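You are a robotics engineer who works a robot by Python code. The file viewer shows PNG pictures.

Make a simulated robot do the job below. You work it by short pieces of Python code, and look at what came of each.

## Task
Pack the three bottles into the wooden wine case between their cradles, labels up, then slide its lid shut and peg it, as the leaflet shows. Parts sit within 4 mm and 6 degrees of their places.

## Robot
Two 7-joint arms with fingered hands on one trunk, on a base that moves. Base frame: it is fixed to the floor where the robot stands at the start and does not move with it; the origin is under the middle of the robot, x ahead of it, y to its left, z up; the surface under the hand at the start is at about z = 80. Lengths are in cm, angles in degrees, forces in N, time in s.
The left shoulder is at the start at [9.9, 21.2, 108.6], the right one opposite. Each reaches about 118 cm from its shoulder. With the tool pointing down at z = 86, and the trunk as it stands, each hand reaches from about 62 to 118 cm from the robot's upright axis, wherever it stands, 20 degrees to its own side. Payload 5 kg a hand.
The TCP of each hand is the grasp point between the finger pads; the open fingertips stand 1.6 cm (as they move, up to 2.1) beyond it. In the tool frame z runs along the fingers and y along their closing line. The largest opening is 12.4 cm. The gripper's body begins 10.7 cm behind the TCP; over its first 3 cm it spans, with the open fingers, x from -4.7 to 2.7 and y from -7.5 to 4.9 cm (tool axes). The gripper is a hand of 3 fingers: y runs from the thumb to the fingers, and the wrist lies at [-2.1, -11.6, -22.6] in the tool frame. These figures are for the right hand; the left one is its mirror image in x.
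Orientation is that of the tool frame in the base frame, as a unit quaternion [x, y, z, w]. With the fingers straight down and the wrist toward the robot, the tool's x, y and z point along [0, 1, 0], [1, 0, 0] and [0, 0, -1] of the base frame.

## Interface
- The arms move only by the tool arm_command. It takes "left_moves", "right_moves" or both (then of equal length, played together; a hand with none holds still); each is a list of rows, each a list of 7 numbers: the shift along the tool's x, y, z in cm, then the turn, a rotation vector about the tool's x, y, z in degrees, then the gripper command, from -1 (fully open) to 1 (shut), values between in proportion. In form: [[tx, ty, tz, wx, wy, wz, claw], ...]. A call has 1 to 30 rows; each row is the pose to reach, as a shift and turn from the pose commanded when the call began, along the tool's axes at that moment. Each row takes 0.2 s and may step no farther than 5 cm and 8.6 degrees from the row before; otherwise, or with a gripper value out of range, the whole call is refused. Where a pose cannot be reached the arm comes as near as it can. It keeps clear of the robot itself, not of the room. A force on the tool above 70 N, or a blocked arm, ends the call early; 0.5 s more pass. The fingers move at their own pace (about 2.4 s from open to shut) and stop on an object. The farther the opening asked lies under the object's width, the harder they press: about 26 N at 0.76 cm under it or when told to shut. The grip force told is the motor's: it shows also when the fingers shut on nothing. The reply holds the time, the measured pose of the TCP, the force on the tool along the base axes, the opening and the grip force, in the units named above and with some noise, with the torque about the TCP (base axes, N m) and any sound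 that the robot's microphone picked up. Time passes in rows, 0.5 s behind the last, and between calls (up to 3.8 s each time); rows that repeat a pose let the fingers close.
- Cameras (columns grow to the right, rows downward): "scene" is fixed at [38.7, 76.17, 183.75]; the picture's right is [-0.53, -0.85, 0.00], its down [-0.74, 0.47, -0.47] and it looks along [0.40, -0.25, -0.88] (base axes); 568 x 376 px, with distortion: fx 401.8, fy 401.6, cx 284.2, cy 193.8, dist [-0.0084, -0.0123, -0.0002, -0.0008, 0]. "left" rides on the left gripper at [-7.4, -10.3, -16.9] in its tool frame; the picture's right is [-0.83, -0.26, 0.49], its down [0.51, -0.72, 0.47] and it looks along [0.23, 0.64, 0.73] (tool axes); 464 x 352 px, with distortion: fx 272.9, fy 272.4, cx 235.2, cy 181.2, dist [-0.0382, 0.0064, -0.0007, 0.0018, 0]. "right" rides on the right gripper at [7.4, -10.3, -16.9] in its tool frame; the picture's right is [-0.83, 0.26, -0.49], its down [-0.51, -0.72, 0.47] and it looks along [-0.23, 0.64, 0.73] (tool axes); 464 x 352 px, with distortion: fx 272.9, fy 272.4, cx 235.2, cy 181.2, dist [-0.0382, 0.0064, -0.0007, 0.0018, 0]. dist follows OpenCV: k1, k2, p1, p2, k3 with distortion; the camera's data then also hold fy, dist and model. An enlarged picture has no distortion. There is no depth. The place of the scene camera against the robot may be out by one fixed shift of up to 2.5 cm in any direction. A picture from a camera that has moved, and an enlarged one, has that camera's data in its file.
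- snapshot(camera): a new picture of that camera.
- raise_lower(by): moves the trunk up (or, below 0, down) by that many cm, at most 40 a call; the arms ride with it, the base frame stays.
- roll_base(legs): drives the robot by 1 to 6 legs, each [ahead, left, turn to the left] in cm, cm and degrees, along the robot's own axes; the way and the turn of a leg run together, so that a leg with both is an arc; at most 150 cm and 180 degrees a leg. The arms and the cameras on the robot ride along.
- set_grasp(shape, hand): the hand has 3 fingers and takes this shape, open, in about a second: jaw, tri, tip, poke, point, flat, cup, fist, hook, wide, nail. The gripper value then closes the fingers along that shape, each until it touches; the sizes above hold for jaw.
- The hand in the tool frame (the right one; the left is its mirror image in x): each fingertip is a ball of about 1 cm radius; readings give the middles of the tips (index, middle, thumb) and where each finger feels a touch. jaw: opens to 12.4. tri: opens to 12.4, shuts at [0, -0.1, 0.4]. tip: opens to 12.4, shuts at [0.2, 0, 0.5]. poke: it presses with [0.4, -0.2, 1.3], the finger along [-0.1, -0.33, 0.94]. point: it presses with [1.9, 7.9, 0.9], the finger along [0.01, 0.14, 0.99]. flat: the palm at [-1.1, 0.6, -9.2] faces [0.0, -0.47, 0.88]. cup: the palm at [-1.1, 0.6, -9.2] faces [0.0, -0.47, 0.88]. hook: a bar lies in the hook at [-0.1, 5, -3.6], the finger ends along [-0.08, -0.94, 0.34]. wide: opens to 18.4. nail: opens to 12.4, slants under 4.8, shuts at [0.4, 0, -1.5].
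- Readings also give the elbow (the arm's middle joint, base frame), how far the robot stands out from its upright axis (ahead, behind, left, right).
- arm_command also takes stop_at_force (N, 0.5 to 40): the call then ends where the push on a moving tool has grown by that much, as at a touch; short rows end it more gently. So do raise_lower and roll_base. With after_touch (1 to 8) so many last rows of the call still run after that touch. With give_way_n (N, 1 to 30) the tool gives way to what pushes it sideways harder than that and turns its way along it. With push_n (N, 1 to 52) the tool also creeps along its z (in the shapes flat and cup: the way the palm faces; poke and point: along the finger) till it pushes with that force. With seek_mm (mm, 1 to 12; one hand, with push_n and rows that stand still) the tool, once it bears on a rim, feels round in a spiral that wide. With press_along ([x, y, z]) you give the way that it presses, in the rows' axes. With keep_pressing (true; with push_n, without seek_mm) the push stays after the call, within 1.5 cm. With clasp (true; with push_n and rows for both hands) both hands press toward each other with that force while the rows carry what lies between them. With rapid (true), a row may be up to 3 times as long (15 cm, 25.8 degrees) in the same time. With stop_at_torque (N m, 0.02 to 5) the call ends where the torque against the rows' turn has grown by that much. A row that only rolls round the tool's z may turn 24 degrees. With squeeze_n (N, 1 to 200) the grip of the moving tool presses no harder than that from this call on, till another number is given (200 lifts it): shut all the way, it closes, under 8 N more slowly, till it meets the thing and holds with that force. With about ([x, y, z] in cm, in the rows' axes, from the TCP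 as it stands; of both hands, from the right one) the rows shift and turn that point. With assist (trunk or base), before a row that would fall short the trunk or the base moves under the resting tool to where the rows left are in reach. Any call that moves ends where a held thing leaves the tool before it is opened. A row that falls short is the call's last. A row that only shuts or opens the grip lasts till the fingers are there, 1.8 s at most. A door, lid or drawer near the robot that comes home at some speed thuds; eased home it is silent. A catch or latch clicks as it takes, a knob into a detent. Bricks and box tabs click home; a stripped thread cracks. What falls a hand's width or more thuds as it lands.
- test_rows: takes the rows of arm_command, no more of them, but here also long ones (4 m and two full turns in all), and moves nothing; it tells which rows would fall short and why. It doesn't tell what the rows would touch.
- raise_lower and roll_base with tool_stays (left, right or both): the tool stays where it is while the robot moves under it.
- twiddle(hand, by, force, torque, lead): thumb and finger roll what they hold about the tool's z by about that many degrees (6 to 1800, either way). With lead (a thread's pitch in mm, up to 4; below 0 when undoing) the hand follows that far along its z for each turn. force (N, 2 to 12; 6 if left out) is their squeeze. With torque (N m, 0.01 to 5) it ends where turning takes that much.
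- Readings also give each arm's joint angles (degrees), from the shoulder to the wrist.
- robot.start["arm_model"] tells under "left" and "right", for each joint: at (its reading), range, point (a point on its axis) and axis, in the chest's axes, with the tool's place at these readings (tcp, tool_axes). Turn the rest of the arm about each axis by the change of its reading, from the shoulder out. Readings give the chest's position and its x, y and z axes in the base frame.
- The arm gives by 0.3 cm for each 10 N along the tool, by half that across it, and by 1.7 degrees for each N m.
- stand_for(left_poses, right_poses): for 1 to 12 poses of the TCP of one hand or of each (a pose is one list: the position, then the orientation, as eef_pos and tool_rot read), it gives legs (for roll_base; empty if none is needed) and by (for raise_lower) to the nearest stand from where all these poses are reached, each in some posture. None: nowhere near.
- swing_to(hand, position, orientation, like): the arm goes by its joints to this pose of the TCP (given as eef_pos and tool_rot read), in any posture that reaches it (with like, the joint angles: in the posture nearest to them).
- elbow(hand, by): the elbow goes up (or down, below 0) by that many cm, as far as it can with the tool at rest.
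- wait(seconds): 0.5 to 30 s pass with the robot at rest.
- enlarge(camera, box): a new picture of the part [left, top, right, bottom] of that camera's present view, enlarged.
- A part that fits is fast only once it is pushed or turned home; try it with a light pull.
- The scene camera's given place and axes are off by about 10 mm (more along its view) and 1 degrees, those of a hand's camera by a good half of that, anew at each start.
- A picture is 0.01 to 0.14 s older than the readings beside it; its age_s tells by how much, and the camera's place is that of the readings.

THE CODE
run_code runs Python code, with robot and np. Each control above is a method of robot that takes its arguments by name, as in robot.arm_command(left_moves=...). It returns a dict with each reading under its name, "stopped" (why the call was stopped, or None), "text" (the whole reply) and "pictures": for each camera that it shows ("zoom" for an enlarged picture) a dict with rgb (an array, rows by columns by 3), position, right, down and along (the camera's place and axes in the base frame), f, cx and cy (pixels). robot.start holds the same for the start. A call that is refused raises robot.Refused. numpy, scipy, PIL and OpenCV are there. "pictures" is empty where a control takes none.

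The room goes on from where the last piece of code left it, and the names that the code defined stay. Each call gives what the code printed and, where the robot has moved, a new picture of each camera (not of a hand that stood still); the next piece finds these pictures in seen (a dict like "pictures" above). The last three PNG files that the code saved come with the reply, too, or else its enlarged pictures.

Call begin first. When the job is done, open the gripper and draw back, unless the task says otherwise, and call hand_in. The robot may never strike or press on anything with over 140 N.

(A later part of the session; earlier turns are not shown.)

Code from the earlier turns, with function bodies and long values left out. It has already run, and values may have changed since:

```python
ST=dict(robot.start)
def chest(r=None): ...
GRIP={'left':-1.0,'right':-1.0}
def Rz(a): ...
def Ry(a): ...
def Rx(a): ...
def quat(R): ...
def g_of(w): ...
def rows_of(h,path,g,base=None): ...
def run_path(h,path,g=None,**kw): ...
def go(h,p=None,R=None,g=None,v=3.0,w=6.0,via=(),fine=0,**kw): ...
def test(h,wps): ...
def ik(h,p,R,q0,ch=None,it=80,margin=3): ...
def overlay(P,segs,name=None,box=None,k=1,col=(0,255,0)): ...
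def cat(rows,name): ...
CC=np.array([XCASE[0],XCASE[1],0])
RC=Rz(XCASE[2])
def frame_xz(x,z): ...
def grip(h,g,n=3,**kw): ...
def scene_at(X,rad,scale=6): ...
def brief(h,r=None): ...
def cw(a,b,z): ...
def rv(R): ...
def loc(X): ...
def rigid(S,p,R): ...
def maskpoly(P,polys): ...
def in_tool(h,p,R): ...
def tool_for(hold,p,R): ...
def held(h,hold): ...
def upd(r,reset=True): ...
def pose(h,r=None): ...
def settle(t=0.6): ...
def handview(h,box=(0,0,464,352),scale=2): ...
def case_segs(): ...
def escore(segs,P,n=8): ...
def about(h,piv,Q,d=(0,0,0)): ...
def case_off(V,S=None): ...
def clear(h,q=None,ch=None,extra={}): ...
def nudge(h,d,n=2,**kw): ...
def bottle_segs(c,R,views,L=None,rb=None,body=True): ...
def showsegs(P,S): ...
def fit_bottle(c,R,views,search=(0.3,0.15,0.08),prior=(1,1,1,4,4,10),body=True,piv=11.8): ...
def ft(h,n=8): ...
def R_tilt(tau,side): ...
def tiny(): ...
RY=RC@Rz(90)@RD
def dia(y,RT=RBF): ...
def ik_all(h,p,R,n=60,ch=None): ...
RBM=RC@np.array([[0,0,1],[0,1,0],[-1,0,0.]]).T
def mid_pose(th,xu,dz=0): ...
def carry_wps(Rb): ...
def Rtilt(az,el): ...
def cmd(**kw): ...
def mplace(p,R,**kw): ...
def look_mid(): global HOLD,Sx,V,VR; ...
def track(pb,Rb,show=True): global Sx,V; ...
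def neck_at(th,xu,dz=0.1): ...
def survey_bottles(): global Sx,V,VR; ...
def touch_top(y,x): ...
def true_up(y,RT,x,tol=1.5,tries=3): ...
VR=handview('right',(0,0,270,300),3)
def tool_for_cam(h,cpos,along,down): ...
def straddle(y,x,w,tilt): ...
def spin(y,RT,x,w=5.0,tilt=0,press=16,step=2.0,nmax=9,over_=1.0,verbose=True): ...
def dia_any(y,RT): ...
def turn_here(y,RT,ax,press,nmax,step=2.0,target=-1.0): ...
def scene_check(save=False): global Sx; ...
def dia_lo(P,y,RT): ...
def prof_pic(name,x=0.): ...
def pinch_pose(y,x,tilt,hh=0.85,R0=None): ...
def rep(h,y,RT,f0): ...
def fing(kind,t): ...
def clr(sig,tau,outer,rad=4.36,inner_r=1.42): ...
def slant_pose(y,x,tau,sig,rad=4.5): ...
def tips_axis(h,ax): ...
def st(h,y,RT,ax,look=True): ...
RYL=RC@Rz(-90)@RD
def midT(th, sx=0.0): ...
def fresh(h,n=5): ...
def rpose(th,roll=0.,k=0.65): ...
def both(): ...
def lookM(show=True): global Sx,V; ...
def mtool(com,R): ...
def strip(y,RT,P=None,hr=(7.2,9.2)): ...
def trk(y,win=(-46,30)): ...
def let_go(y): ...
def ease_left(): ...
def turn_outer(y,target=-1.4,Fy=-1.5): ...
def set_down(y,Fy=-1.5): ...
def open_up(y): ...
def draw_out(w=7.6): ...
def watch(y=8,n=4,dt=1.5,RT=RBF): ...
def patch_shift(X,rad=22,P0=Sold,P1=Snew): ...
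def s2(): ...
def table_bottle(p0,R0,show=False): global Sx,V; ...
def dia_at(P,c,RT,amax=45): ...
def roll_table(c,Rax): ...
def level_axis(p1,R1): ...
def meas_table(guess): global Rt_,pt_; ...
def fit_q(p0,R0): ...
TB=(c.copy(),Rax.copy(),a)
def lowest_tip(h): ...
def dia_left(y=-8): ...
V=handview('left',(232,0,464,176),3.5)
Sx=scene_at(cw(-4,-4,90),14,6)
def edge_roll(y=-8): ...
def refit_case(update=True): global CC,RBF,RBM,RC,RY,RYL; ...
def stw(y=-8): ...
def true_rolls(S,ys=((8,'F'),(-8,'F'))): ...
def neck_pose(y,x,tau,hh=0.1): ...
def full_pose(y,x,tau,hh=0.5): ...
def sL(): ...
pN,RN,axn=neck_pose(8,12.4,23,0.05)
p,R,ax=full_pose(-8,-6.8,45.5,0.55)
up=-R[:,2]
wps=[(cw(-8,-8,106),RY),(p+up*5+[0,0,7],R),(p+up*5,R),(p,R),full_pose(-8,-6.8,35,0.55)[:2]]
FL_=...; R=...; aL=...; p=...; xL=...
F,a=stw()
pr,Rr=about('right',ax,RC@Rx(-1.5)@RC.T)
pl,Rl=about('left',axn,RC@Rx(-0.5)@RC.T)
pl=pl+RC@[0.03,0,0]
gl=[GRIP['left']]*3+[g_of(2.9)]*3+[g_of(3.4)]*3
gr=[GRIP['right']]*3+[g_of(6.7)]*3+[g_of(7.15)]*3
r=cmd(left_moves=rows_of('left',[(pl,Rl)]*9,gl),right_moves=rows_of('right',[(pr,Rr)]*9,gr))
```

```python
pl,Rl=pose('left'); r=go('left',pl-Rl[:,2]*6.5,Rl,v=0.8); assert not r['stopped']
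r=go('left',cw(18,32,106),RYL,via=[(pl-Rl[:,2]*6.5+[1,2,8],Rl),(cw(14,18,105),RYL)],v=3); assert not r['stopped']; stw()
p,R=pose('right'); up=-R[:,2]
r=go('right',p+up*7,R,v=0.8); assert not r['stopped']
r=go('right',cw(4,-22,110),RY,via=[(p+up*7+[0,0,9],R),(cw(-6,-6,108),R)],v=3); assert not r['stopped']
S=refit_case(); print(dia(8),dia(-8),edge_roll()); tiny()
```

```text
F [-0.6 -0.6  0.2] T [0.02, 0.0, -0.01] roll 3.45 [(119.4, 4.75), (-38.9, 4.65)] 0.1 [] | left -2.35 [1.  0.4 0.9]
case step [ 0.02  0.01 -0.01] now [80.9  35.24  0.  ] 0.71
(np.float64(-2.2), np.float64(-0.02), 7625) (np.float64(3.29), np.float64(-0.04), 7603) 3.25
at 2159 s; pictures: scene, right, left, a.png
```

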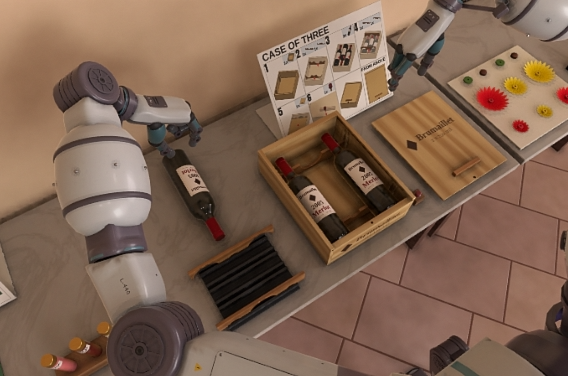

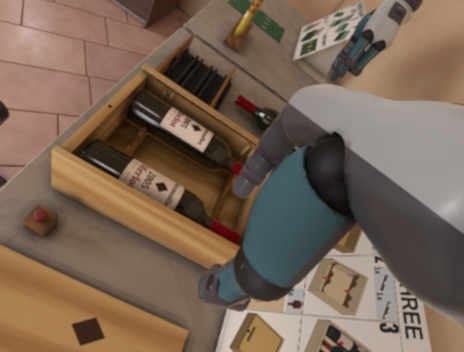

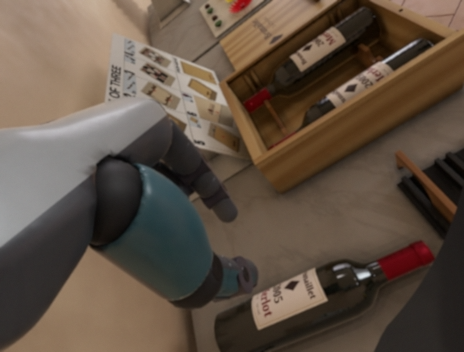

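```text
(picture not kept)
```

```python
def P7(p,R): return [float(v) for v in p]+[float(v) for v in quat(R)]
def two_poses(base,Rb_,hr=2.9,hl_=27.3):
    a=Rb_[:,2]; Rz_=frame_xz((0,0,1),a)@RBM.T   # yaw relative to the case
    return (base+a*hr+[0,0,0.9],Rz_@RY),(base+a*hl_+[0,0,0.4],Rz_@RYL)
for yb in(68,62):
    (pr,Rr),(pl,Rl)=two_poses(np.array([113.3,yb,83.92]),RBM); (pr2,Rr2),(pl2,Rl2)=two_poses(cw(15,0,85.2),RBM)
    r=robot.stand_for(left_poses=[P7(pl,Rl),P7(pl+[0,0,14],Rl),P7(pl2,Rl2),P7(pl2+[0,0,13],Rl2)],right_poses=[P7(pr,Rr),P7(pr+[0,0,14],Rr),P7(pr2,Rr2),P7(pr2+[0,0,13],Rr2)])
    print(yb,r['text'] if r else None)
print(ST['robot x, y, heading'],ST['chest position'],ST['stands out'])
ch0=chest()
for dx,dy in((0,0),(0,15),(5,15),(5,22)):
    ch=(ch0[0]+[dx,dy,0],ch0[1]); print('base shift',dx,dy)
    for yb in(68,):
        (pr,Rr),(pl,Rl)=two_poses(np.array([113.3,yb,83.92]),RBM)
        for h,pp,RR_,q0 in(('right',pr,Rr,[100,28,-70,70,95,-70,-43]),('right',pr+[0,0,14],Rr,[100,28,-70,70,95,-70,-43]),('right',pr2,Rr2,[100,28,-70,83,95,-70,-43]),('left',pl,Rl,[104,60,-57,102,113,-84,-46]),('left',pl2,Rl2,[100,50,-60,120,100,-80,-20]),('left',pl2+[0,0,13],Rl2,[100,50,-60,120,100,-80,-20])):
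            q,ok=ik(h,pp,RR_,q0,ch); print('  ',h,ok,q.round(0),clear(h,q,ch))
```

```text
68 legs: [[22.5, 22.5, 0.0]]
by: 0.0
62 legs: [[15.0, 15.0, 0.0], [0.0, 0.0, 15.0]]
by: 0.0
[15.23, 33.83, -0.2] [21.39, 33.84, 120.21] [90.5, 27.5, 62.3, 67.1]
base shift 0 0
   right False [110. -20. -70.   5. 100. -67. -71.] {'case': (5.0, 'cam'), 'leaflet': (2.6, 'fore'), 'wall': (9.2, 'fore')}
   right False [120. -20. -68.   5. 102. -73. -66.] {'leaflet': (8.0, 'fore'), 'wall': (8.0, 'fore')}
   right True [ 99.  29. -70.  83.  95. -69. -44.] {'case': (8.0, 'wrist'), 'leaflet': (5.9, 'fore')}
   left True [ 89.  60. -61.  90. 109. -76. -68.] {'smallb': (9.7, 'fore')}
   left True [ 88.  46. -67. 124.  82. -65. -19.] {'case': (7.5, 'wrist'), 'rack': (9.7, 'elbow')}
   left True [ 98.  45. -62. 126.  92. -73. -13.] {}
base shift 0 15
   right False [112. -16. -68.   5. 102. -73. -78.] {'case': (9.5, 'fore'), 'leaflet': (8.6, 'fore'), 'wall': (6.5, 'fore')}
   right False [121. -16. -68.   5. 103. -80. -73.] {'wall': (5.7, 'fore')}
   right True [ 97.  41. -66.  84. 101. -73. -55.] {'case': (8.0, 'wrist'), 'leaflet': (5.9, 'fore')}
   left True [ 92.  51. -65.  97. 102. -70. -53.] {'smallb': (6.8, 'elbow')}
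   left True [ 93.  28. -74. 117.  73. -66.  -6.] {'case': (7.5, 'wrist'), 'rack': (8.1, 'elbow'), 'smallb': (4.7, 'elbow')}
   left True [103.  27. -68. 119.  83. -72.  -1.] {}
base shift 5 15
   right True [107.  -4. -69.  34.  97. -70. -62.] {'case': (8.3, 'fore'), 'leaflet': (3.8, 'fore'), 'wall': (3.8, 'fore')}
   right True [115.  -2. -68.  38.  98. -77. -55.] {'leaflet': (8.7, 'fore'), 'wall': (3.8, 'fore')}
   right True [ 95.  45. -66.  94. 100. -71. -50.] {'case': (8.0, 'wrist'), 'leaflet': (5.9, 'fore')}
   left True [ 90.  56. -65. 105. 101. -67. -49.] {'smallb': (6.9, 'elbow')}
   left True [ 92.  29. -75. 124.  69. -66.   0.] {'case': (7.5, 'wrist'), 'rack': (7.7, 'elbow'), 'smallb': (2.3, 'elbow')}
   left True [103.  27. -69. 126.  81. -72.   6.] {'smallb': (9.6, 'elbow')}
base shift 5 22
   right True [105.   5. -69.  43.  97. -71. -60.] {'case': (7.8, 'elbow'), 'leaflet': (3.6, 'fore'), 'wall': (3.8, 'fore')}
   right True [113.   6. -67.  47.  99. -78. -54.] {'leaflet': (8.4, 'fore'), 'wall': (3.8, 'fore')}
   right True [ 94.  51. -65.  92. 104. -73. -57.] {'case': (8.0, 'wrist'), 'leaflet': (5.9, 'fore')}
   left True [ 92.  50. -67. 106.  96. -66. -42.] {'smallb': (5.9, 'elbow')}
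   left True [ 94.  20. -78. 118.  66. -67.   4.] {'case': (7.5, 'wrist'), 'rack': (7.7, 'elbow'), 'smallb': (2.0, 'elbow')}
   left True [104.  18. -72. 120.  77. -72.   9.] {'smallb': (10.0, 'elbow')}
at 2159 s; pictures: scene
```

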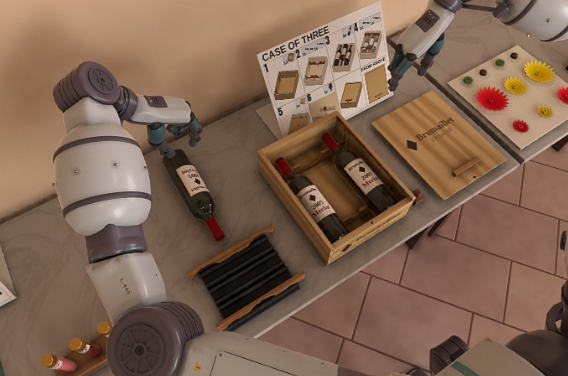

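```python
upd(robot.set_grasp(shape='jaw',hand='left')); GRIP['left']=-1
c,Rax,a=TB; com=c+Rax[:,2]*11.25; print(com,rv(Rax@RBM.T))
def grip_pose(c,Rax,tilt,hh=0.1):
    com=c+Rax[:,2]*11.25; Y=Rax@RBM.T; R=Y@RC@Rx(tilt)@RC.T@RYL
    return com-R[:,2]*(hh+0.45)-R[:,0]*0.15,R,com
p,R,com=grip_pose(c,Rax,0)
fresh('left',2); r=go('left',p+[0,0,6],R,g=g_of(8.6),v=3); assert not r['stopped']; fresh('left',3)
pt_,Rt_=table_bottle(c,Rax@Rz(a),True); c,Rax=level_axis(pt_,Rt_); a=rv(Rax.T@Rt_)[2]; print(c,rv(Rax@RBM.T),a,roll_table(c,Rax))
print(test('left',[grip_pose(c,Rax,t)[:2] for t in(20,0,-20)]))
```

```text
[102.28  68.6   83.92] [ 0.   0.  -0.8]
n 323 med 0.32 x [-0.16 -0.12 -0.05 -0.12 -0.12 -1.16]
com [102.38  68.6   83.72] rot [ -0.93  -0.34 -37.43] None
[113.58  68.55  83.92] [ 0.    0.   -0.97] -37.429922111461316 -35.89997352045545
every row is in reach
left fingertips at the last pose, as now bent (base frame): [[101.5, 63.6, 85.8], [103.8, 63.6, 85.8], [102.3, 73.8, 82.3]]
at 2165 s; pictures: scene, left, a.png
```

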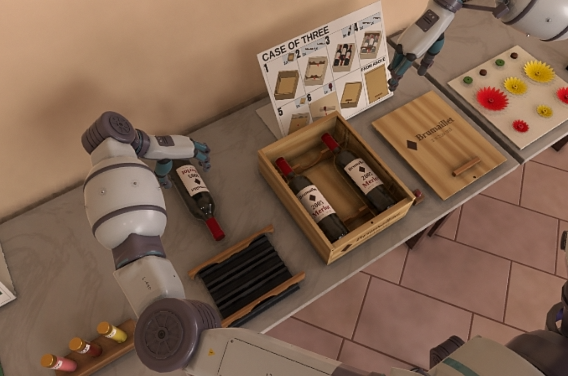

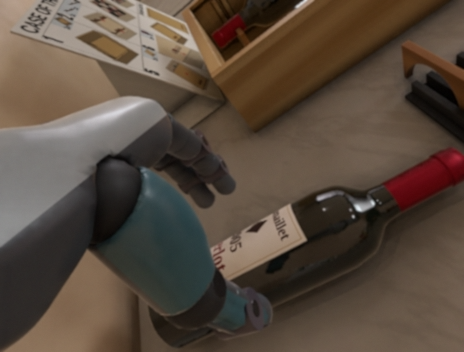

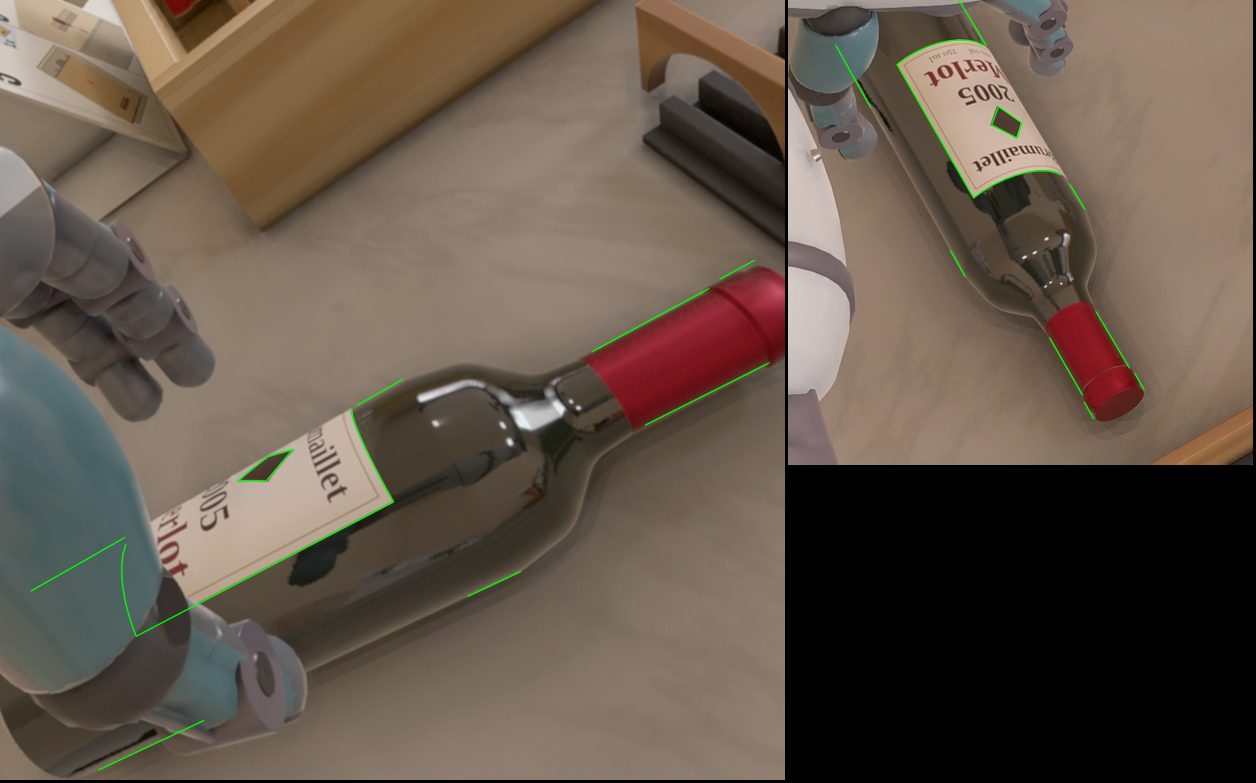

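```python
p,R,com=grip_pose(c,Rax,15,0.0)
r=go('left',p-R[:,2]*5,R,v=2); fL,tL=ft('left',2); fresh('left',2)
r=go('left',p,R,v=0.7,stop_at_force=3); assert not r['stopped']
r=grip('left',g_of(7.3),3,squeeze_n=200); r=grip('left',g_of(5.0),8); print(brief('left'))
r=nudge('left',[0,0,1.2],n=4); assert not r['stopped']; print(np.array(r['left_mean force'])-fL,r['left_ft_torque'])
p2,R2_,_=grip_pose(c,Rax,-15,0.0); r=go('left',p2+[0,0,1.2],R2_,w=3); assert not r['stopped']
r=go('left',p2+[0,0,0.45],R2_,v=0.3)
for i in range(8):
    r=nudge('left',[0,0,-0.13],n=1); Fz=r['left_mean force'][2]-fL[2]
    if Fz>-3: break
print(Fz,brief('left'))
for w in(6.4,6.9,7.5,8.4): r=grip('left',g_of(w),3)
settle(2); r=nudge('left',-R2_[:,2]*5,n=6)
p,R,com=grip_pose(c,Rax,7.5); r=go('left',p-R[:,2]*5.5,R,v=2); fresh('left',3)
pt_,Rt_=table_bottle(c,Rax@Rz(-7.5),True); c,Rax=level_axis(pt_,Rt_); a=rv(Rax.T@Rt_)[2]; print(c,rv(Rax@RBM.T),a,roll_table(c,Rax))
```

```text
left p=[102.12  68.51  84.37] z=[ 0.    0.26 -0.96] y=[-0.   -0.96 -0.26] F=[0.34, 0.44, 0.65] T=[0.0, 0.01, 0.04] open=6.17 gf=25.7 q=[104.8, 39.9, -72.6, 58.1, 97.1, -84.0, -74.9] touch=[[-0.84, 3.56, 0.66], [1.65, 3.56, 0.54], [-0.01, -3.5, 0.47]] stop=None
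[  0.1   -0.38 -11.88] [0.02, 0.02, 0.0]
-0.8200000000000001 left p=[102.19  68.82  84.68] z=[-0.   -0.26 -0.97] y=[ 0.   -0.97  0.26] F=[-1.21, 1.02, -0.81] T=[0.1, 0.04, -0.01] open=5.99 gf=25.8 q=[97.9, 38.5, -58.3, 42.6, 117.6, -89.3, -91.3] touch=[[-0.77, 3.45, 0.63], [1.5, 3.5, 0.52], [-0.09, -3.48, 0.5]] stop=None
n 130 med 0.51 x [ 0.17 -0.27 -0.2   2.21 -2.56  1.86]
com [102.57  68.33  84.08] rot [ 1.07 -2.75 -5.62] None
[113.77  68.66  83.92] [0.   0.   0.94] -5.594869003110344 None
at 2197 s; pictures: scene, left, a.png
```

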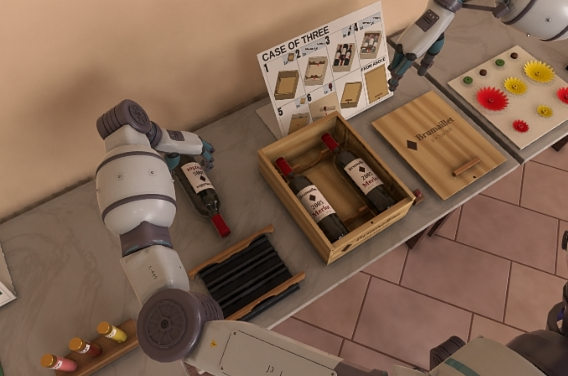

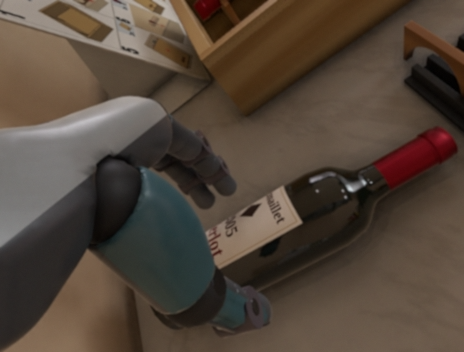

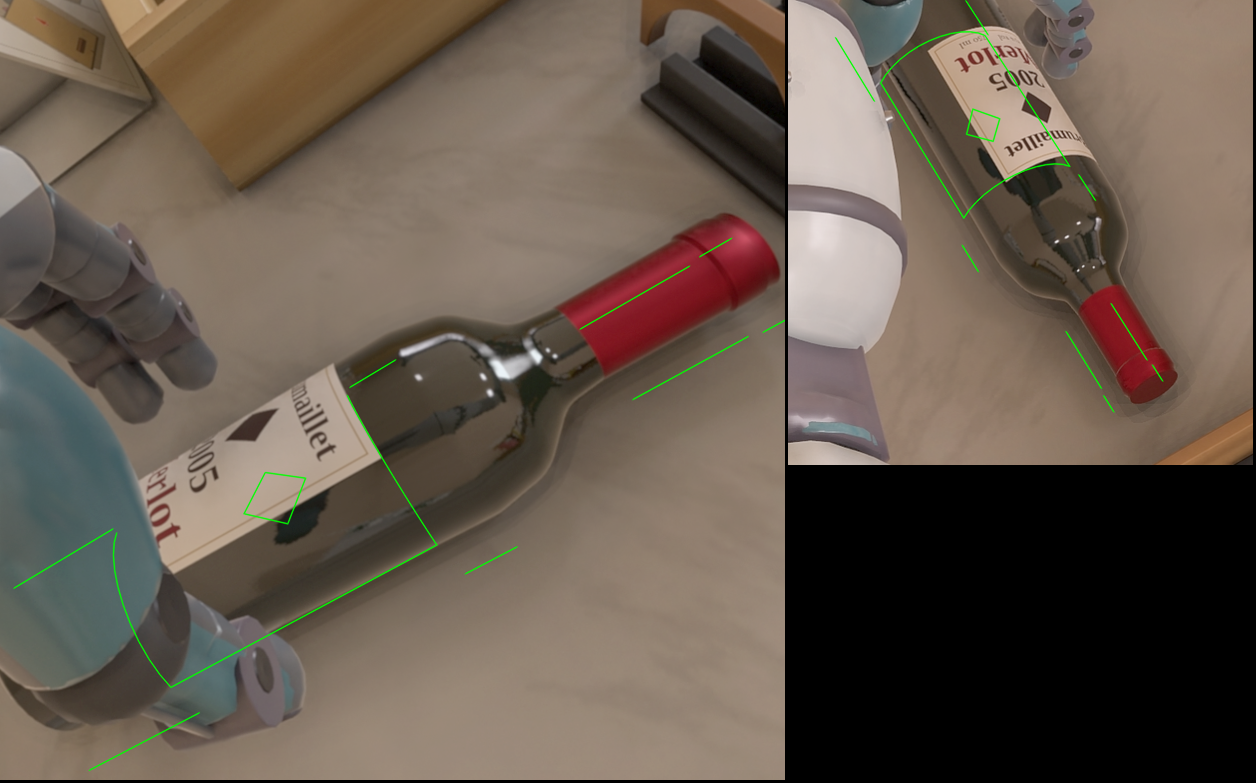

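```python
best=None
for dy in(-1.9,-1.0):
    p1,R1=fit_q(c+[0,dy,0],TB[1]@Rz(-7.5+dy*15.5)); sc=sum(escore(showsegs(P,bottle_segs(p1,R1,[P])),P) for P in(V,Sx)); print(dy,p1,rv(RBM.T@R1),sc)
    if best is None or sc>best[0]: best=(sc,p1,R1)
pt_,Rt_=table_bottle(best[1],best[2],True); c,Rax=level_axis(pt_,Rt_); a=rv(Rax.T@Rt_)[2]; print(c,rv(Rax@RBM.T),a,roll_table(c,Rax))
```

```text
-1.9 [113.63  67.06  83.76] [ -0.38  -0.12 -37.7 ] 5920.828642760476
-1.0 [113.77  67.73  84.37] [  0.36  -2.27 -19.99] 4013.993128008106
n 313 med 0.27 x [ 0.01 -0.    0.   -0.05  0.    0.11]
com [102.43  66.99  83.77] rot [ -0.42  -0.1  -37.59] None
[113.63  67.05  83.92] [ 0.    0.   -0.43] -37.58753352360193 -35.931273062730625
at 2197 s; pictures: a.png
```

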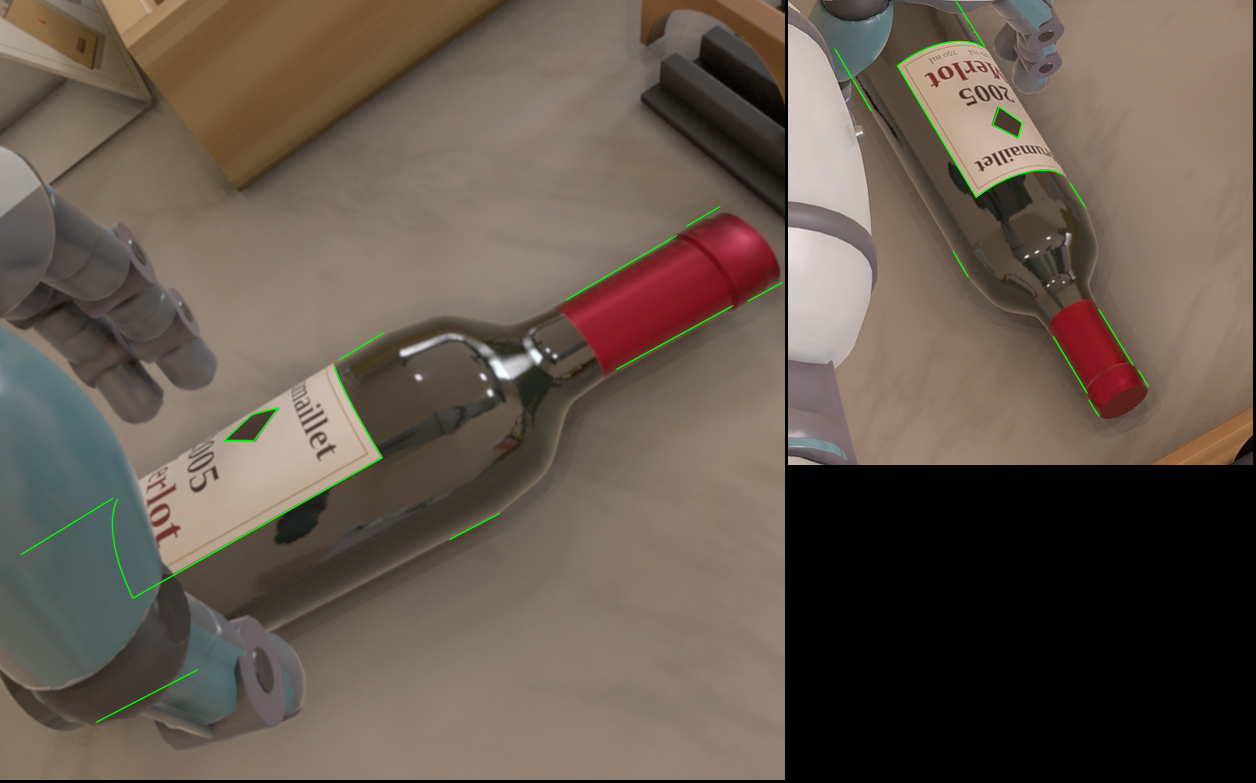

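```python
c[2]=83.88
p,R,com=grip_pose(c,Rax,21,-0.25)
r=go('left',p-R[:,2]*5,R,g=g_of(8.5),v=2); fL,tL=ft('left',2); fresh('left',2)
r=go('left',p,R,v=0.7,stop_at_force=3); assert not r['stopped']
r=grip('left',g_of(7.3),3,squeeze_n=200); r=grip('left',g_of(5.0),7); print(brief('left'))
r=nudge('left',[0,0,1.0],n=3); assert not r['stopped']
p2,R2_,_=grip_pose(c,Rax,-21,-0.25); r=go('left',p2+[0,0,1.0],R2_,w=4); assert not r['stopped']
r=go('left',p2+[0,0,0.4],R2_,v=0.3)
for i in range(8):
    r=nudge('left',[0,0,-0.13],n=1); Fz=r['left_mean force'][2]-fL[2]
    if Fz>-3: break
print(Fz,brief('left'))
for w in(6.5,7.0,7.5): r=grip('left',g_of(w),3)
p3,R3,_=grip_pose(c,Rax,0,-0.3); r=go('left',p3,R3,w=4); print(brief('left'))
r=grip('left',g_of(5.0),8); print(brief('left')); fresh('left',3)
best=None
for a0 in(-15,-7,0,8):
    p1,R1=fit_q(c,Rax@Rz(a0)); sc=sum(escore(showsegs(P,bottle_segs(p1,R1,[P])),P) for P in(V,Sx)); print(a0,p1,rv(RBM.T@R1),round(sc))
    if best is None or sc>best[0]: best=(sc,p1,R1)
pt_,Rt_=table_bottle(best[1],best[2],True); HOLDM=in_tool('left',pt_,Rt_); print(HOLDM[0]+HOLDM[1]@[0,0,11.2])
```

```text
left p=[102.21  66.99  84.22] z=[-0.    0.36 -0.93] y=[ 0.01 -0.93 -0.36] F=[0.01, -0.42, 0.18] T=[0.07, 0.01, 0.02] open=6.15 gf=26.0 q=[105.5, 38.4, -73.5, 60.6, 91.2, -84.6, -69.8] touch=[[-0.8, 3.52, 0.54], [1.61, 3.68, 0.54], [0.05, -3.47, 0.65]] stop=None
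13.395000000000001 left p=[102.19  67.03  85.22] z=[ 0.01 -0.36 -0.93] y=[ 0.01 -0.93  0.36] F=[-0.04, 5.98, 13.38] T=[0.19, -0.05, 0.02] open=5.74 gf=26.1 q=[96.4, 37.6, -55.6, 41.6, 121.5, -89.5, -92.0] touch=[[-0.73, 3.32, 0.69], [1.6, 3.35, 0.78], [0.01, -3.14, 0.63]] stop=None
left p=[102.1   66.85  83.15] z=[-0.   -0.01 -1.  ] y=[ 0.   -1.    0.01] F=[1.1, 1.6, -0.9] T=[0.03, 0.01, -0.02] open=7.52 gf=0.1 q=[99.0, 39.2, -63.0, 52.8, 106.2, -84.3, -81.9] touch=[None, None, [-0.04, -3.95, -0.42]] stop=None
left p=[102.12  66.92  83.09] z=[-0.   -0.01 -1.  ] y=[ 0.   -1.    0.01] F=[-0.19, 3.06, -0.37] T=[-0.04, -0.06, 0.0] open=5.97 gf=26.0 q=[99.0, 39.3, -63.0, 52.9, 106.2, -84.3, -81.9] touch=[[-0.81, 3.2, 0.24], [1.59, 3.33, 0.31], [-0.02, -3.71, -0.26]] stop=None
-15 [113.88  67.4   84.79] [  1.11  -3.21 -16.11] 4737
-7 [113.88  67.49  84.72] [  1.16  -3.07 -11.66] 4769
0 [113.88  67.39  84.75] [  0.94  -3.14 -11.  ] 4851
8 [113.88  67.56  84.69] [ 0.73 -3.18 10.38] 5504
n 232 med 0.43 x [-0.02 -0.1   0.01 -0.36  0.15 13.6 ]
com [102.69  67.13  84.08] rot [-0.02 -3.15 23.96] [[-0.83, 3.27, 0.27], [1.57, 3.3, 0.2], [0.03, -3.74, -0.25]]
[ 0.56 -0.14 -1.04]
at 2225 s; pictures: scene, left, a.png
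```

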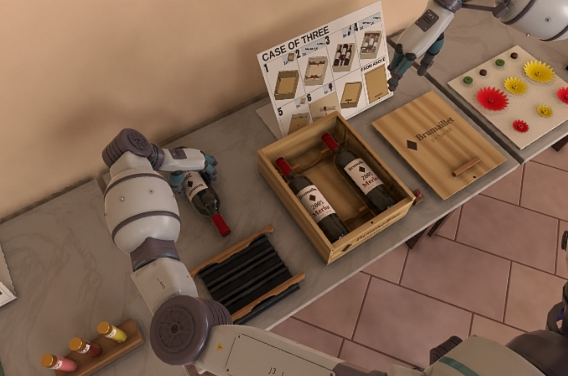

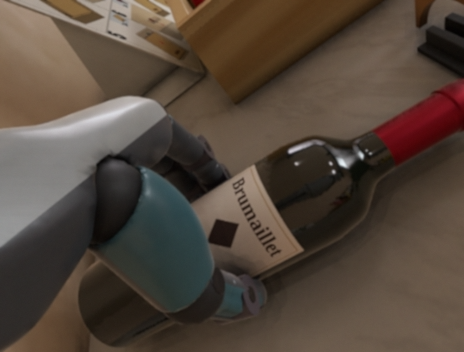

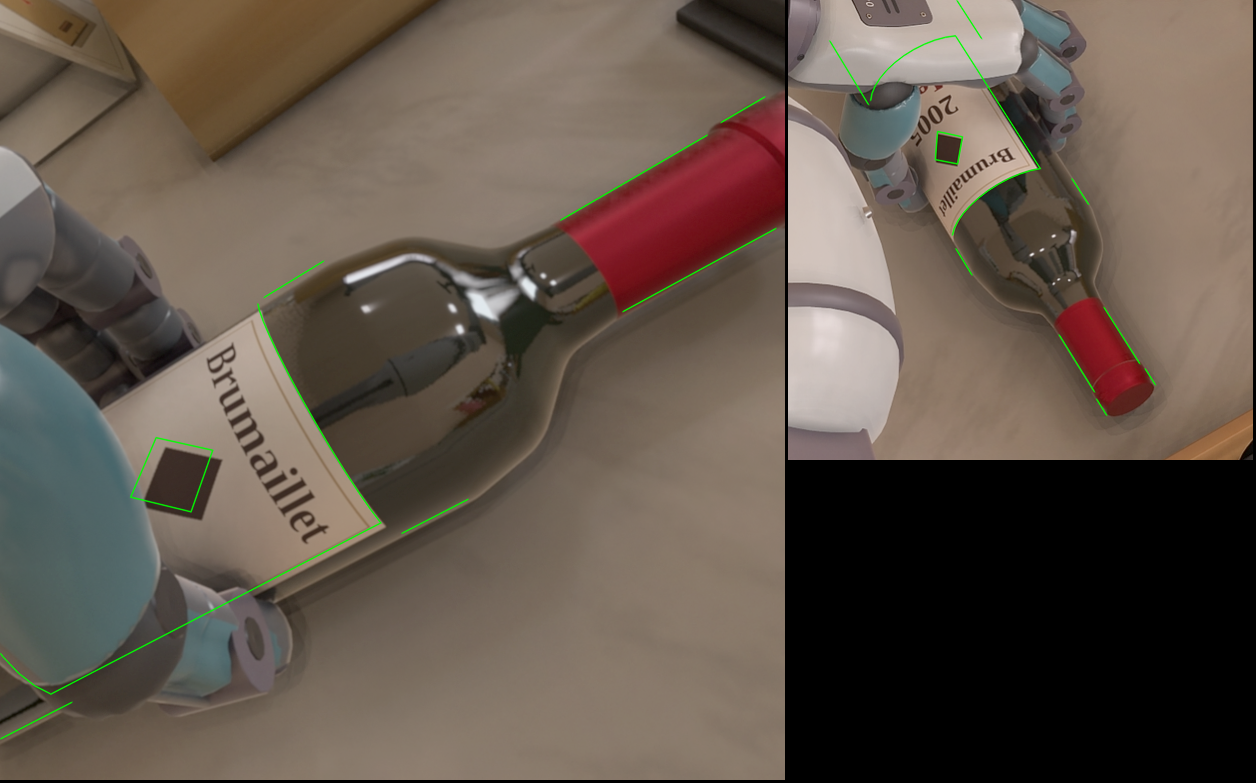

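```python
for w in(6.5,7.0,7.6,8.3): r=grip('left',g_of(w),3)
settle(1.5); fresh('left',3); print(brief('left'))
pt_,Rt_=table_bottle(pt_,Rt_); c,Rax=level_axis(pt_,Rt_); c[2]=83.88; a=rv(Rax.T@Rt_)[2]; print(c,rv(Rax@RBM.T),a)
tl=float(np.clip(-a,-20,20))
p,R,com=grip_pose(c,Rax,tl,-0.35); print(p,pose('left')[0])
r=go('left',p,R,w=3,v=0.4,stop_at_force=3); print(brief('left')); fresh('left',3)
pt_,Rt_=table_bottle(pt_,Rt_,True)
```

```text
left p=[102.1   66.77  83.17] z=[-0.   -0.01 -1.  ] y=[ 0.   -1.    0.01] F=[0.04, 0.08, -0.14] T=[0.03, 0.01, -0.02] open=8.24 gf=0.0 q=[99.1, 39.2, -63.0, 52.9, 106.2, -84.3, -81.9] touch=None stop=None
n 274 med 0.44 x [-0.1   0.11  0.09  0.49  1.07  1.73]
com [102.61  67.19  83.93] rot [ 0.19 -1.99 25.7 ] None
[113.8   67.45  83.88] [0.   0.   0.62] 25.70653192666505
[102.41  67.22  83.97] [102.1   66.77  83.17]
left p=[102.37  67.39  83.94] z=[ 0.01 -0.34 -0.94] y=[ 0.02 -0.94  0.34] F=[-0.4, -0.2, 0.0] T=[0.0, -0.01, 0.01] open=8.25 gf=0.0 q=[95.8, 37.7, -55.2, 41.9, 120.1, -88.7, -92.0] touch=None stop=None
n 259 med 0.61 x [ 0.13 -0.06 -0.   -0.33 -0.98  0.11]
com [102.6   67.19  84.08] rot [ 0.09 -3.03 25.8 ] None
at 2235 s; pictures: scene, left, a.png
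```

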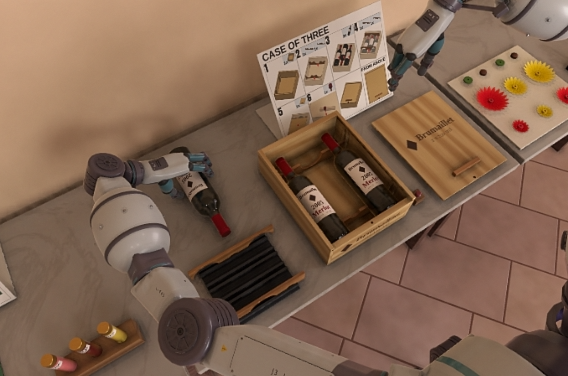

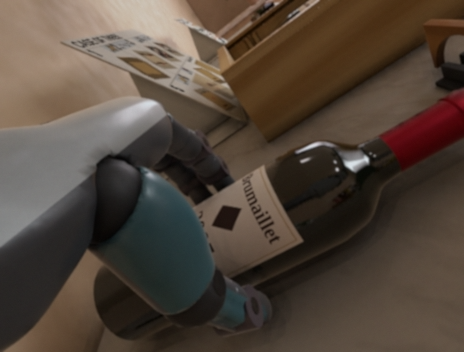

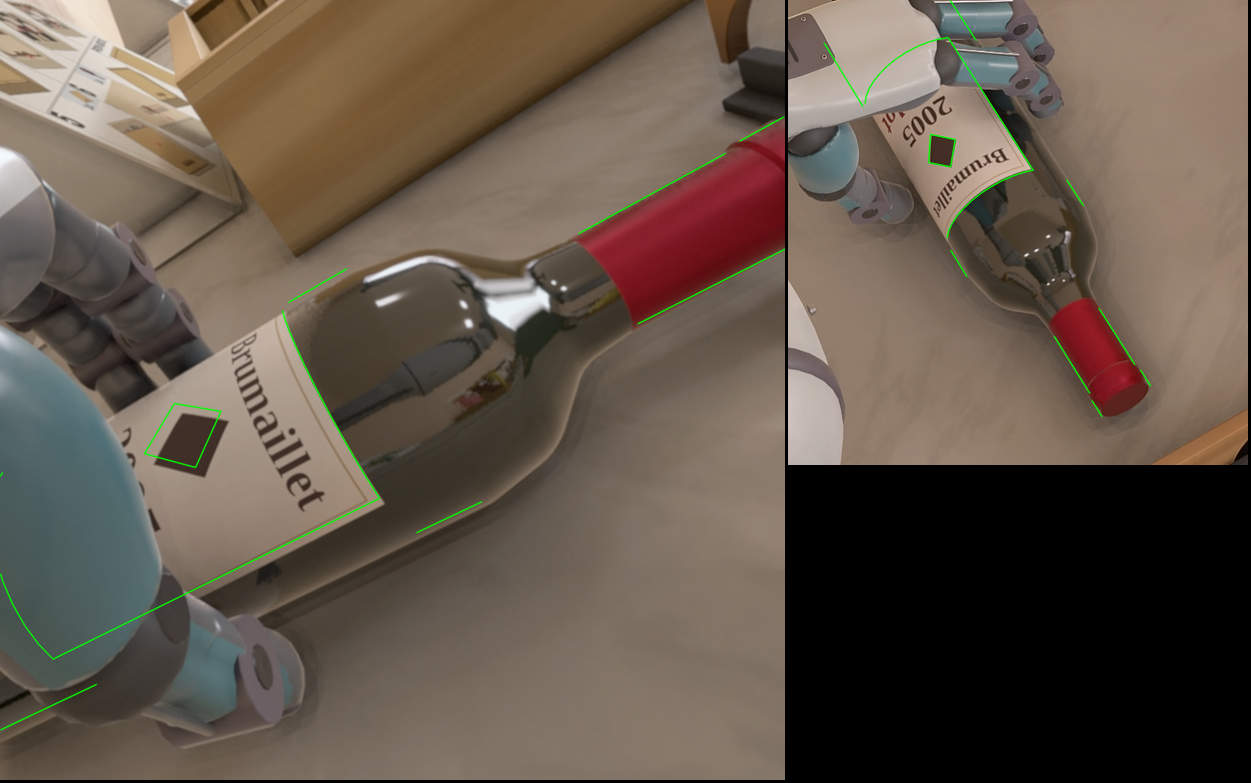

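```python
r=nudge('left',pose('left')[1][:,2]*0.2,n=1,stop_at_force=3); settle(0.5); print(brief('left'))
r=grip('left',g_of(7.3),3,squeeze_n=200); r=grip('left',g_of(5.0),8); print(brief('left'))
r=nudge('left',[0,0,3],n=5); assert not r['stopped']; print(brief('left'))
p,R=about('left',com+[0,0,3],RC@Rx(24)@RC.T,d=[0,0,5]); r=go('left',p,R,v=1,w=3); assert not r['stopped']; print(brief('left'))
fresh('left',2); HOLDM=in_tool('left',c+[0,0,7.6],Rax@Rz(1))
V=handview('left',(150,40,464,352),2.5); maskpoly(V,[[(0,100),(150,150),(230,400),(230,520),(300,600),(300,730),(0,760)]])
p0,R0=held('left',HOLDM); Sx=scene_at(p0+R0@[0,0,18],13,5)
p1,R1=fit_bottle(p0,R0,[V,Sx],search=(0.6,0.3,0.15,0.1)); HOLDM=in_tool('left',p1,R1); print('com in tool',HOLDM[0]+HOLDM[1]@[0,0,11.2],'rot',rv(RBM.T@R1),'tilt',rv(RC.T@pose('left')[1]@RYL.T@RC))
cat([[overlay(P,showsegs(P,bottle_segs(p1,R1,[P]))) for P in(V,Sx)]],'a.png')
```

```text
left p=[102.38  67.27  83.75] z=[ 0.01 -0.34 -0.94] y=[ 0.02 -0.94  0.34] F=[0.07, 0.14, -0.2] T=[0.0, 0.0, -0.02] open=8.25 gf=0.0 q=[95.8, 37.6, -55.2, 41.9, 119.9, -88.5, -92.0] touch=None stop=None
left p=[102.43  67.22  83.73] z=[ 0.01 -0.34 -0.94] y=[ 0.02 -0.94  0.34] F=[0.49, -2.25, 0.32] T=[0.06, 0.02, -0.02] open=6.23 gf=26.2 q=[95.7, 37.6, -55.3, 41.9, 119.9, -88.5, -92.0] touch=[[-0.82, 3.59, 0.32], [1.63, 3.67, 0.38], [0.0, -3.51, 0.44]] stop=None
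left p=[102.38  67.15  86.84] z=[ 0.01 -0.34 -0.94] y=[ 0.02 -0.94  0.34] F=[0.0, 0.05, -12.22] T=[-0.01, 0.04, -0.01] open=6.06 gf=26.5 q=[96.5, 38.7, -54.5, 44.5, 119.8, -89.0, -89.2] touch=[[-0.8, 3.46, 0.35], [1.6, 3.42, 0.33], [-0.07, -3.68, 0.48]] stop=None
left p=[102.43  67.18  91.85] z=[ 0.01  0.07 -1.  ] y=[ 0.02 -1.   -0.07] F=[0.7, -0.1, -11.3] T=[-0.02, 0.0, 0.01] open=6.03 gf=26.5 q=[105.5, 41.1, -64.9, 58.0, 104.0, -87.3, -74.4] touch=[[-0.8, 3.38, 0.23], [1.69, 3.5, 0.3], [0.01, -3.71, 0.35]] stop=None
n 267 med 0.21 x [ 0.5   0.16  0.05 -0.46 -1.14  3.71]
com in tool [ 0.14 -0.16 -0.17] rot [ 0.17 -1.17  4.71] tilt [ 4.1  -0.43  0.59]
at 2246 s; pictures: scene, left, a.png
```

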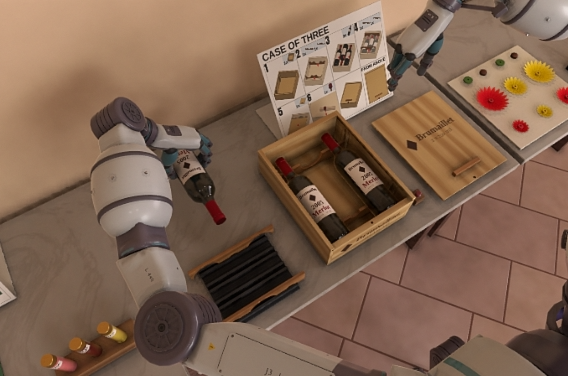

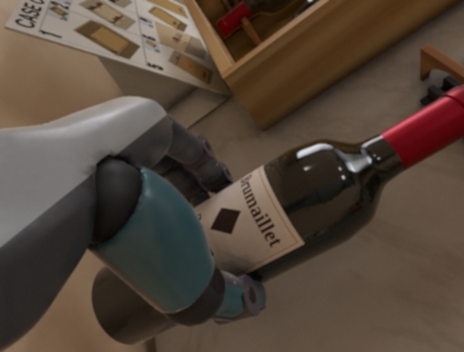

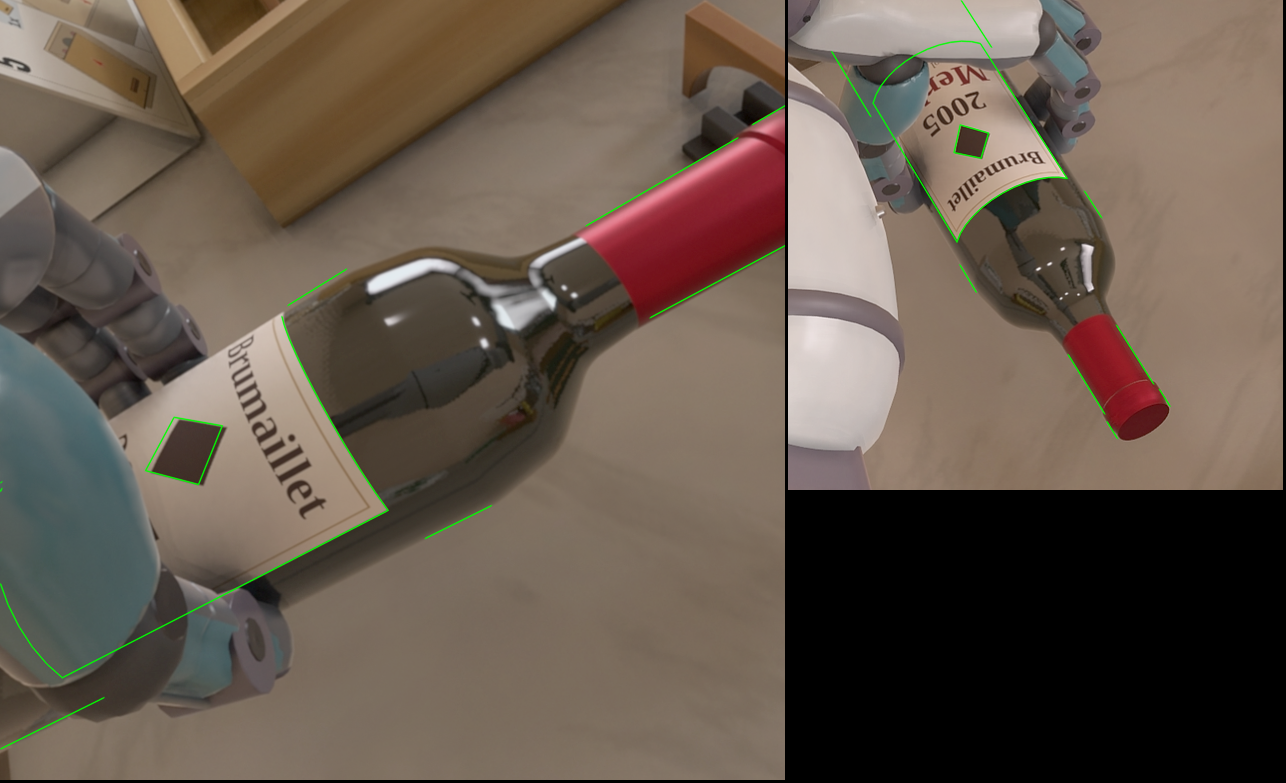

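```python
PIV=cw(-10.76,0,83.78); TH=21.; SX=0.42; ROLL=5.5
def mid_at(th,sx,roll,dz=0.):
    Q=RC@Ry(-th)@RC.T; return PIV+Q@(cw(14.97+0.05,0,85.2)-PIV)+RC@[sx,0,dz],Q@RBM@Rz(roll)
def lplace(p,R,**kw): return go('left',*tool_for(HOLDM,p,R),**kw)
pb,Rb=mid_at(TH,SX,ROLL,5)
r=go('left',pose('left')[0]+[-4,0,12],tool_for(HOLDM,pb,Rb)[1],v=1.5,w=3); assert not r['stopped']
r=lplace(pb,Rb,via=[tool_for(HOLDM,pb+[0,14,8],Rb),tool_for(HOLDM,pb+[0,0,7],Rb)],v=1.8); assert not r['stopped']; print(brief('left'),clear('left'))
def look_held():
    global V,Sx,VR,HOLDM
    fresh('left',2)
    V=handview('left',(150,40,464,352),2.5); maskpoly(V,[[(0,100),(150,150),(230,400),(230,520),(300,600),(300,730),(0,760)]])
    Sx=scene_at(cw(-3,0,91),15,5)
    p1,R1=fit_bottle(*held('left',HOLDM),[V,Sx],search=(0.35,0.2,0.1)); HOLDM=in_tool('left',p1,R1)
    print('com in tool',HOLDM[0]+HOLDM[1]@[0,0,11.2],'base',loc(p1),'tip',loc(p1+R1@[0,0,29.95]),'err',RC.T@(p1-pb),RC.T@(p1+R1@[0,0,29.95]-pb-Rb@[0,0,29.95]),rv(Rb.T@R1))
    cat([[overlay(P,showsegs(P,bottle_segs(p1,R1,[P]))+rigid(case_segs(),CC,RC)) for P in(V,Sx)]],'a.png'); return p1,R1
p1,R1=look_held()
```

```text
left p=[83.66 34.95 95.12] z=[ 0.35  0.06 -0.94] y=[ 0.04 -1.   -0.05] F=[-0.5, -0.1, -13.1] T=[0.01, 0.01, 0.01] open=6.02 gf=26.3 q=[101.7, 42.4, -69.7, 115.8, 74.7, -63.9, -24.5] touch=[[-0.86, 3.38, 0.18], [1.53, 3.44, 0.45], [-0.11, -3.64, 0.35]] stop=None {}
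n 145 med 0.31 x [-0.37 -0.12  0.07 -0.17  1.71  0.7 ]
com in tool [0.07 0.02 0.2 ] base [13.48 -0.38 98.68] tip [-14.77  -0.25  88.72] err [ 0.26 -0.38 -0.66] [-0.02 -0.25  0.11] [-0.1   1.59  0.85]
at 2258 s; pictures: scene, left, a.png
```

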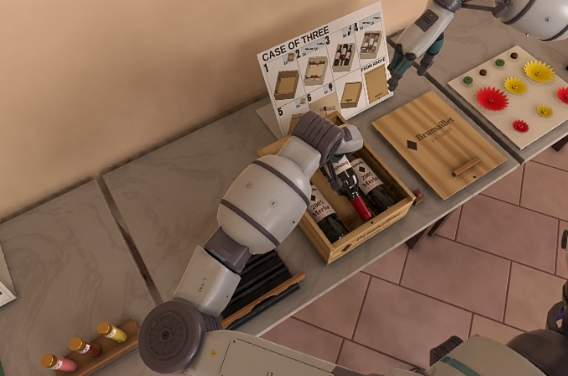

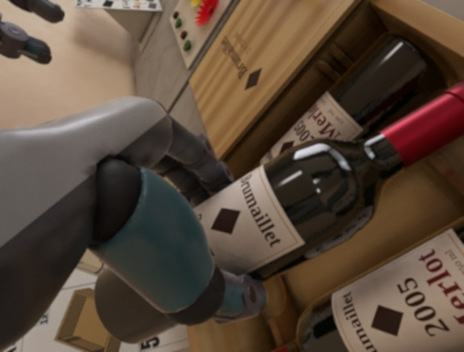

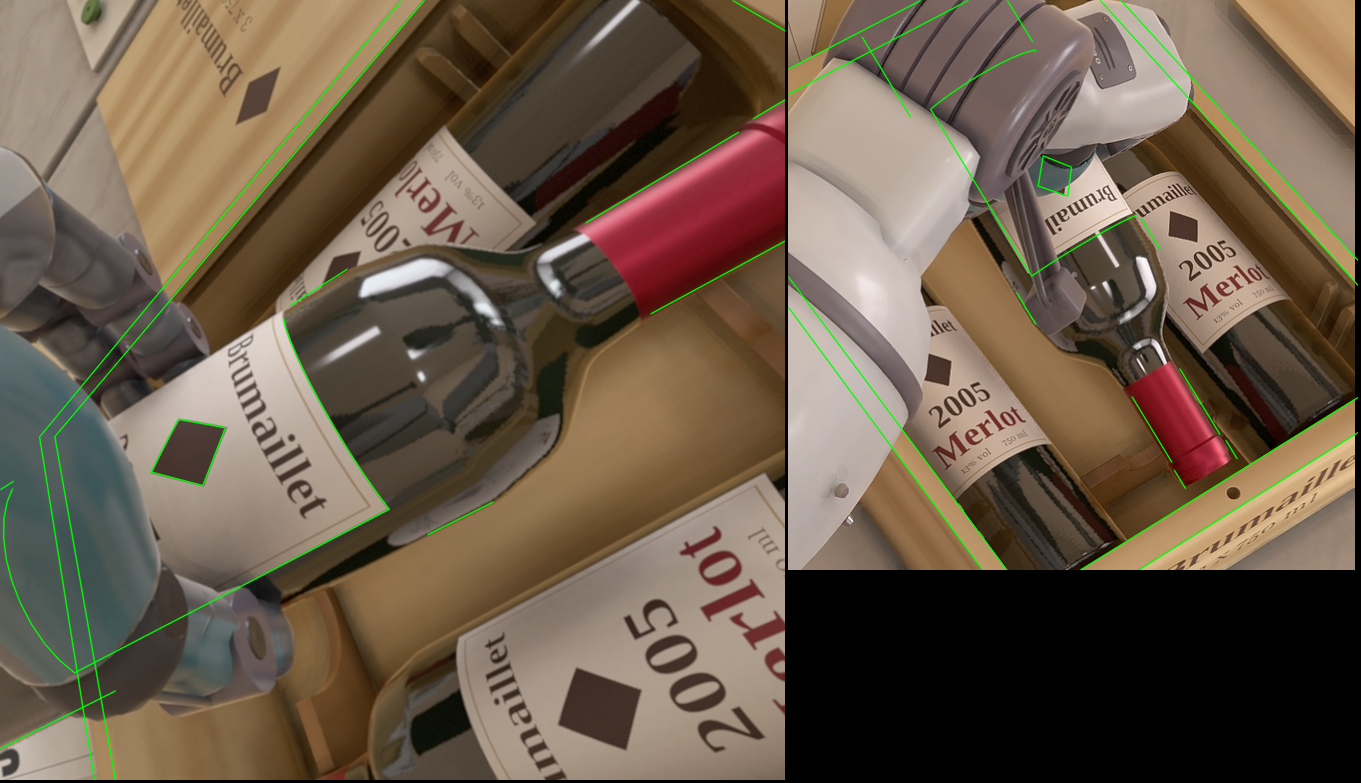

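```python
def look_held(show=True):
    global V,Sx,VR,HOLDM
    fresh('left',2); fresh('right',1)
    V=handview('left',(150,0,464,352),2.2)
    maskpoly(V,[[(0,150),(130,210),(205,400),(205,550),(270,610),(270,730),(0,760)]])
    Vc=dict(V); maskpoly(Vc,[[(0,150),(130,210),(205,400),(330,290),(690,150),(690,775),(0,775)]])
    dx=case_off(Vc); 
    VR=handview('right',(40,20,270,230),3); maskpoly(VR,[[(690,330),(590,500),(620,630),(690,630)]]); dr=case_off(VR); VR['position']=VR['position']-dr
    Sx=scene_at(cw(-3,0,91),15,5)
    p0,R0=held('left',HOLDM)
    p1,R1=fit_bottle(p0,R0,[Sx,VR],search=(0.5,0.3,0.15,0.1)); print('scene+right: base',loc(p1),'tip',loc(p1+R1@[0,0,29.95]),rv(Rb.T@R1))
    V['position']=V['position']-dx
    p1,R1=fit_bottle(p1,R1,[V,Sx,VR],search=(0.35,0.2,0.1)); HOLDM=in_tool('left',p1,R1)
    print('com in tool',HOLDM[0]+HOLDM[1]@[0,0,11.2],'base',loc(p1),'tip',loc(p1+R1@[0,0,29.95]),'err',RC.T@(p1-pb),RC.T@(p1+R1@[0,0,29.95]-pb-Rb@[0,0,29.95]),rv(Rb.T@R1))
    if show: cat([[overlay(P,showsegs(P,bottle_segs(p1,R1,[P]))+rigid(case_segs(),CC,RC)) for P in(V,Sx,VR)]],'a.png')
    return p1,R1
p1,R1=look_held()
```

```text
n 60 med 0.28 x [-0.06  0.04  0.09]
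n 191 med 0.49 x [ 0.09 -0.08  0.04]
n 242 med 0.32 x [ 0.15  0.08 -0.18 -0.42 -0.05  1.13]
scene+right: base [13.59 -0.37 98.89] tip [-14.63  -0.02  88.88] [-0.5   1.54  1.98]
n 236 med 0.33 x [ 0.01 -0.   -0.01 -0.07 -0.09 -0.11]
com in tool [ 0.26 -0.07  0.06] base [13.59 -0.38 98.92] tip [-14.62  -0.    88.86] err [ 0.37 -0.38 -0.43] [ 0.12 -0.    0.25] [-0.57  1.46  1.87]
at 2259 s; pictures: scene, a.png
```

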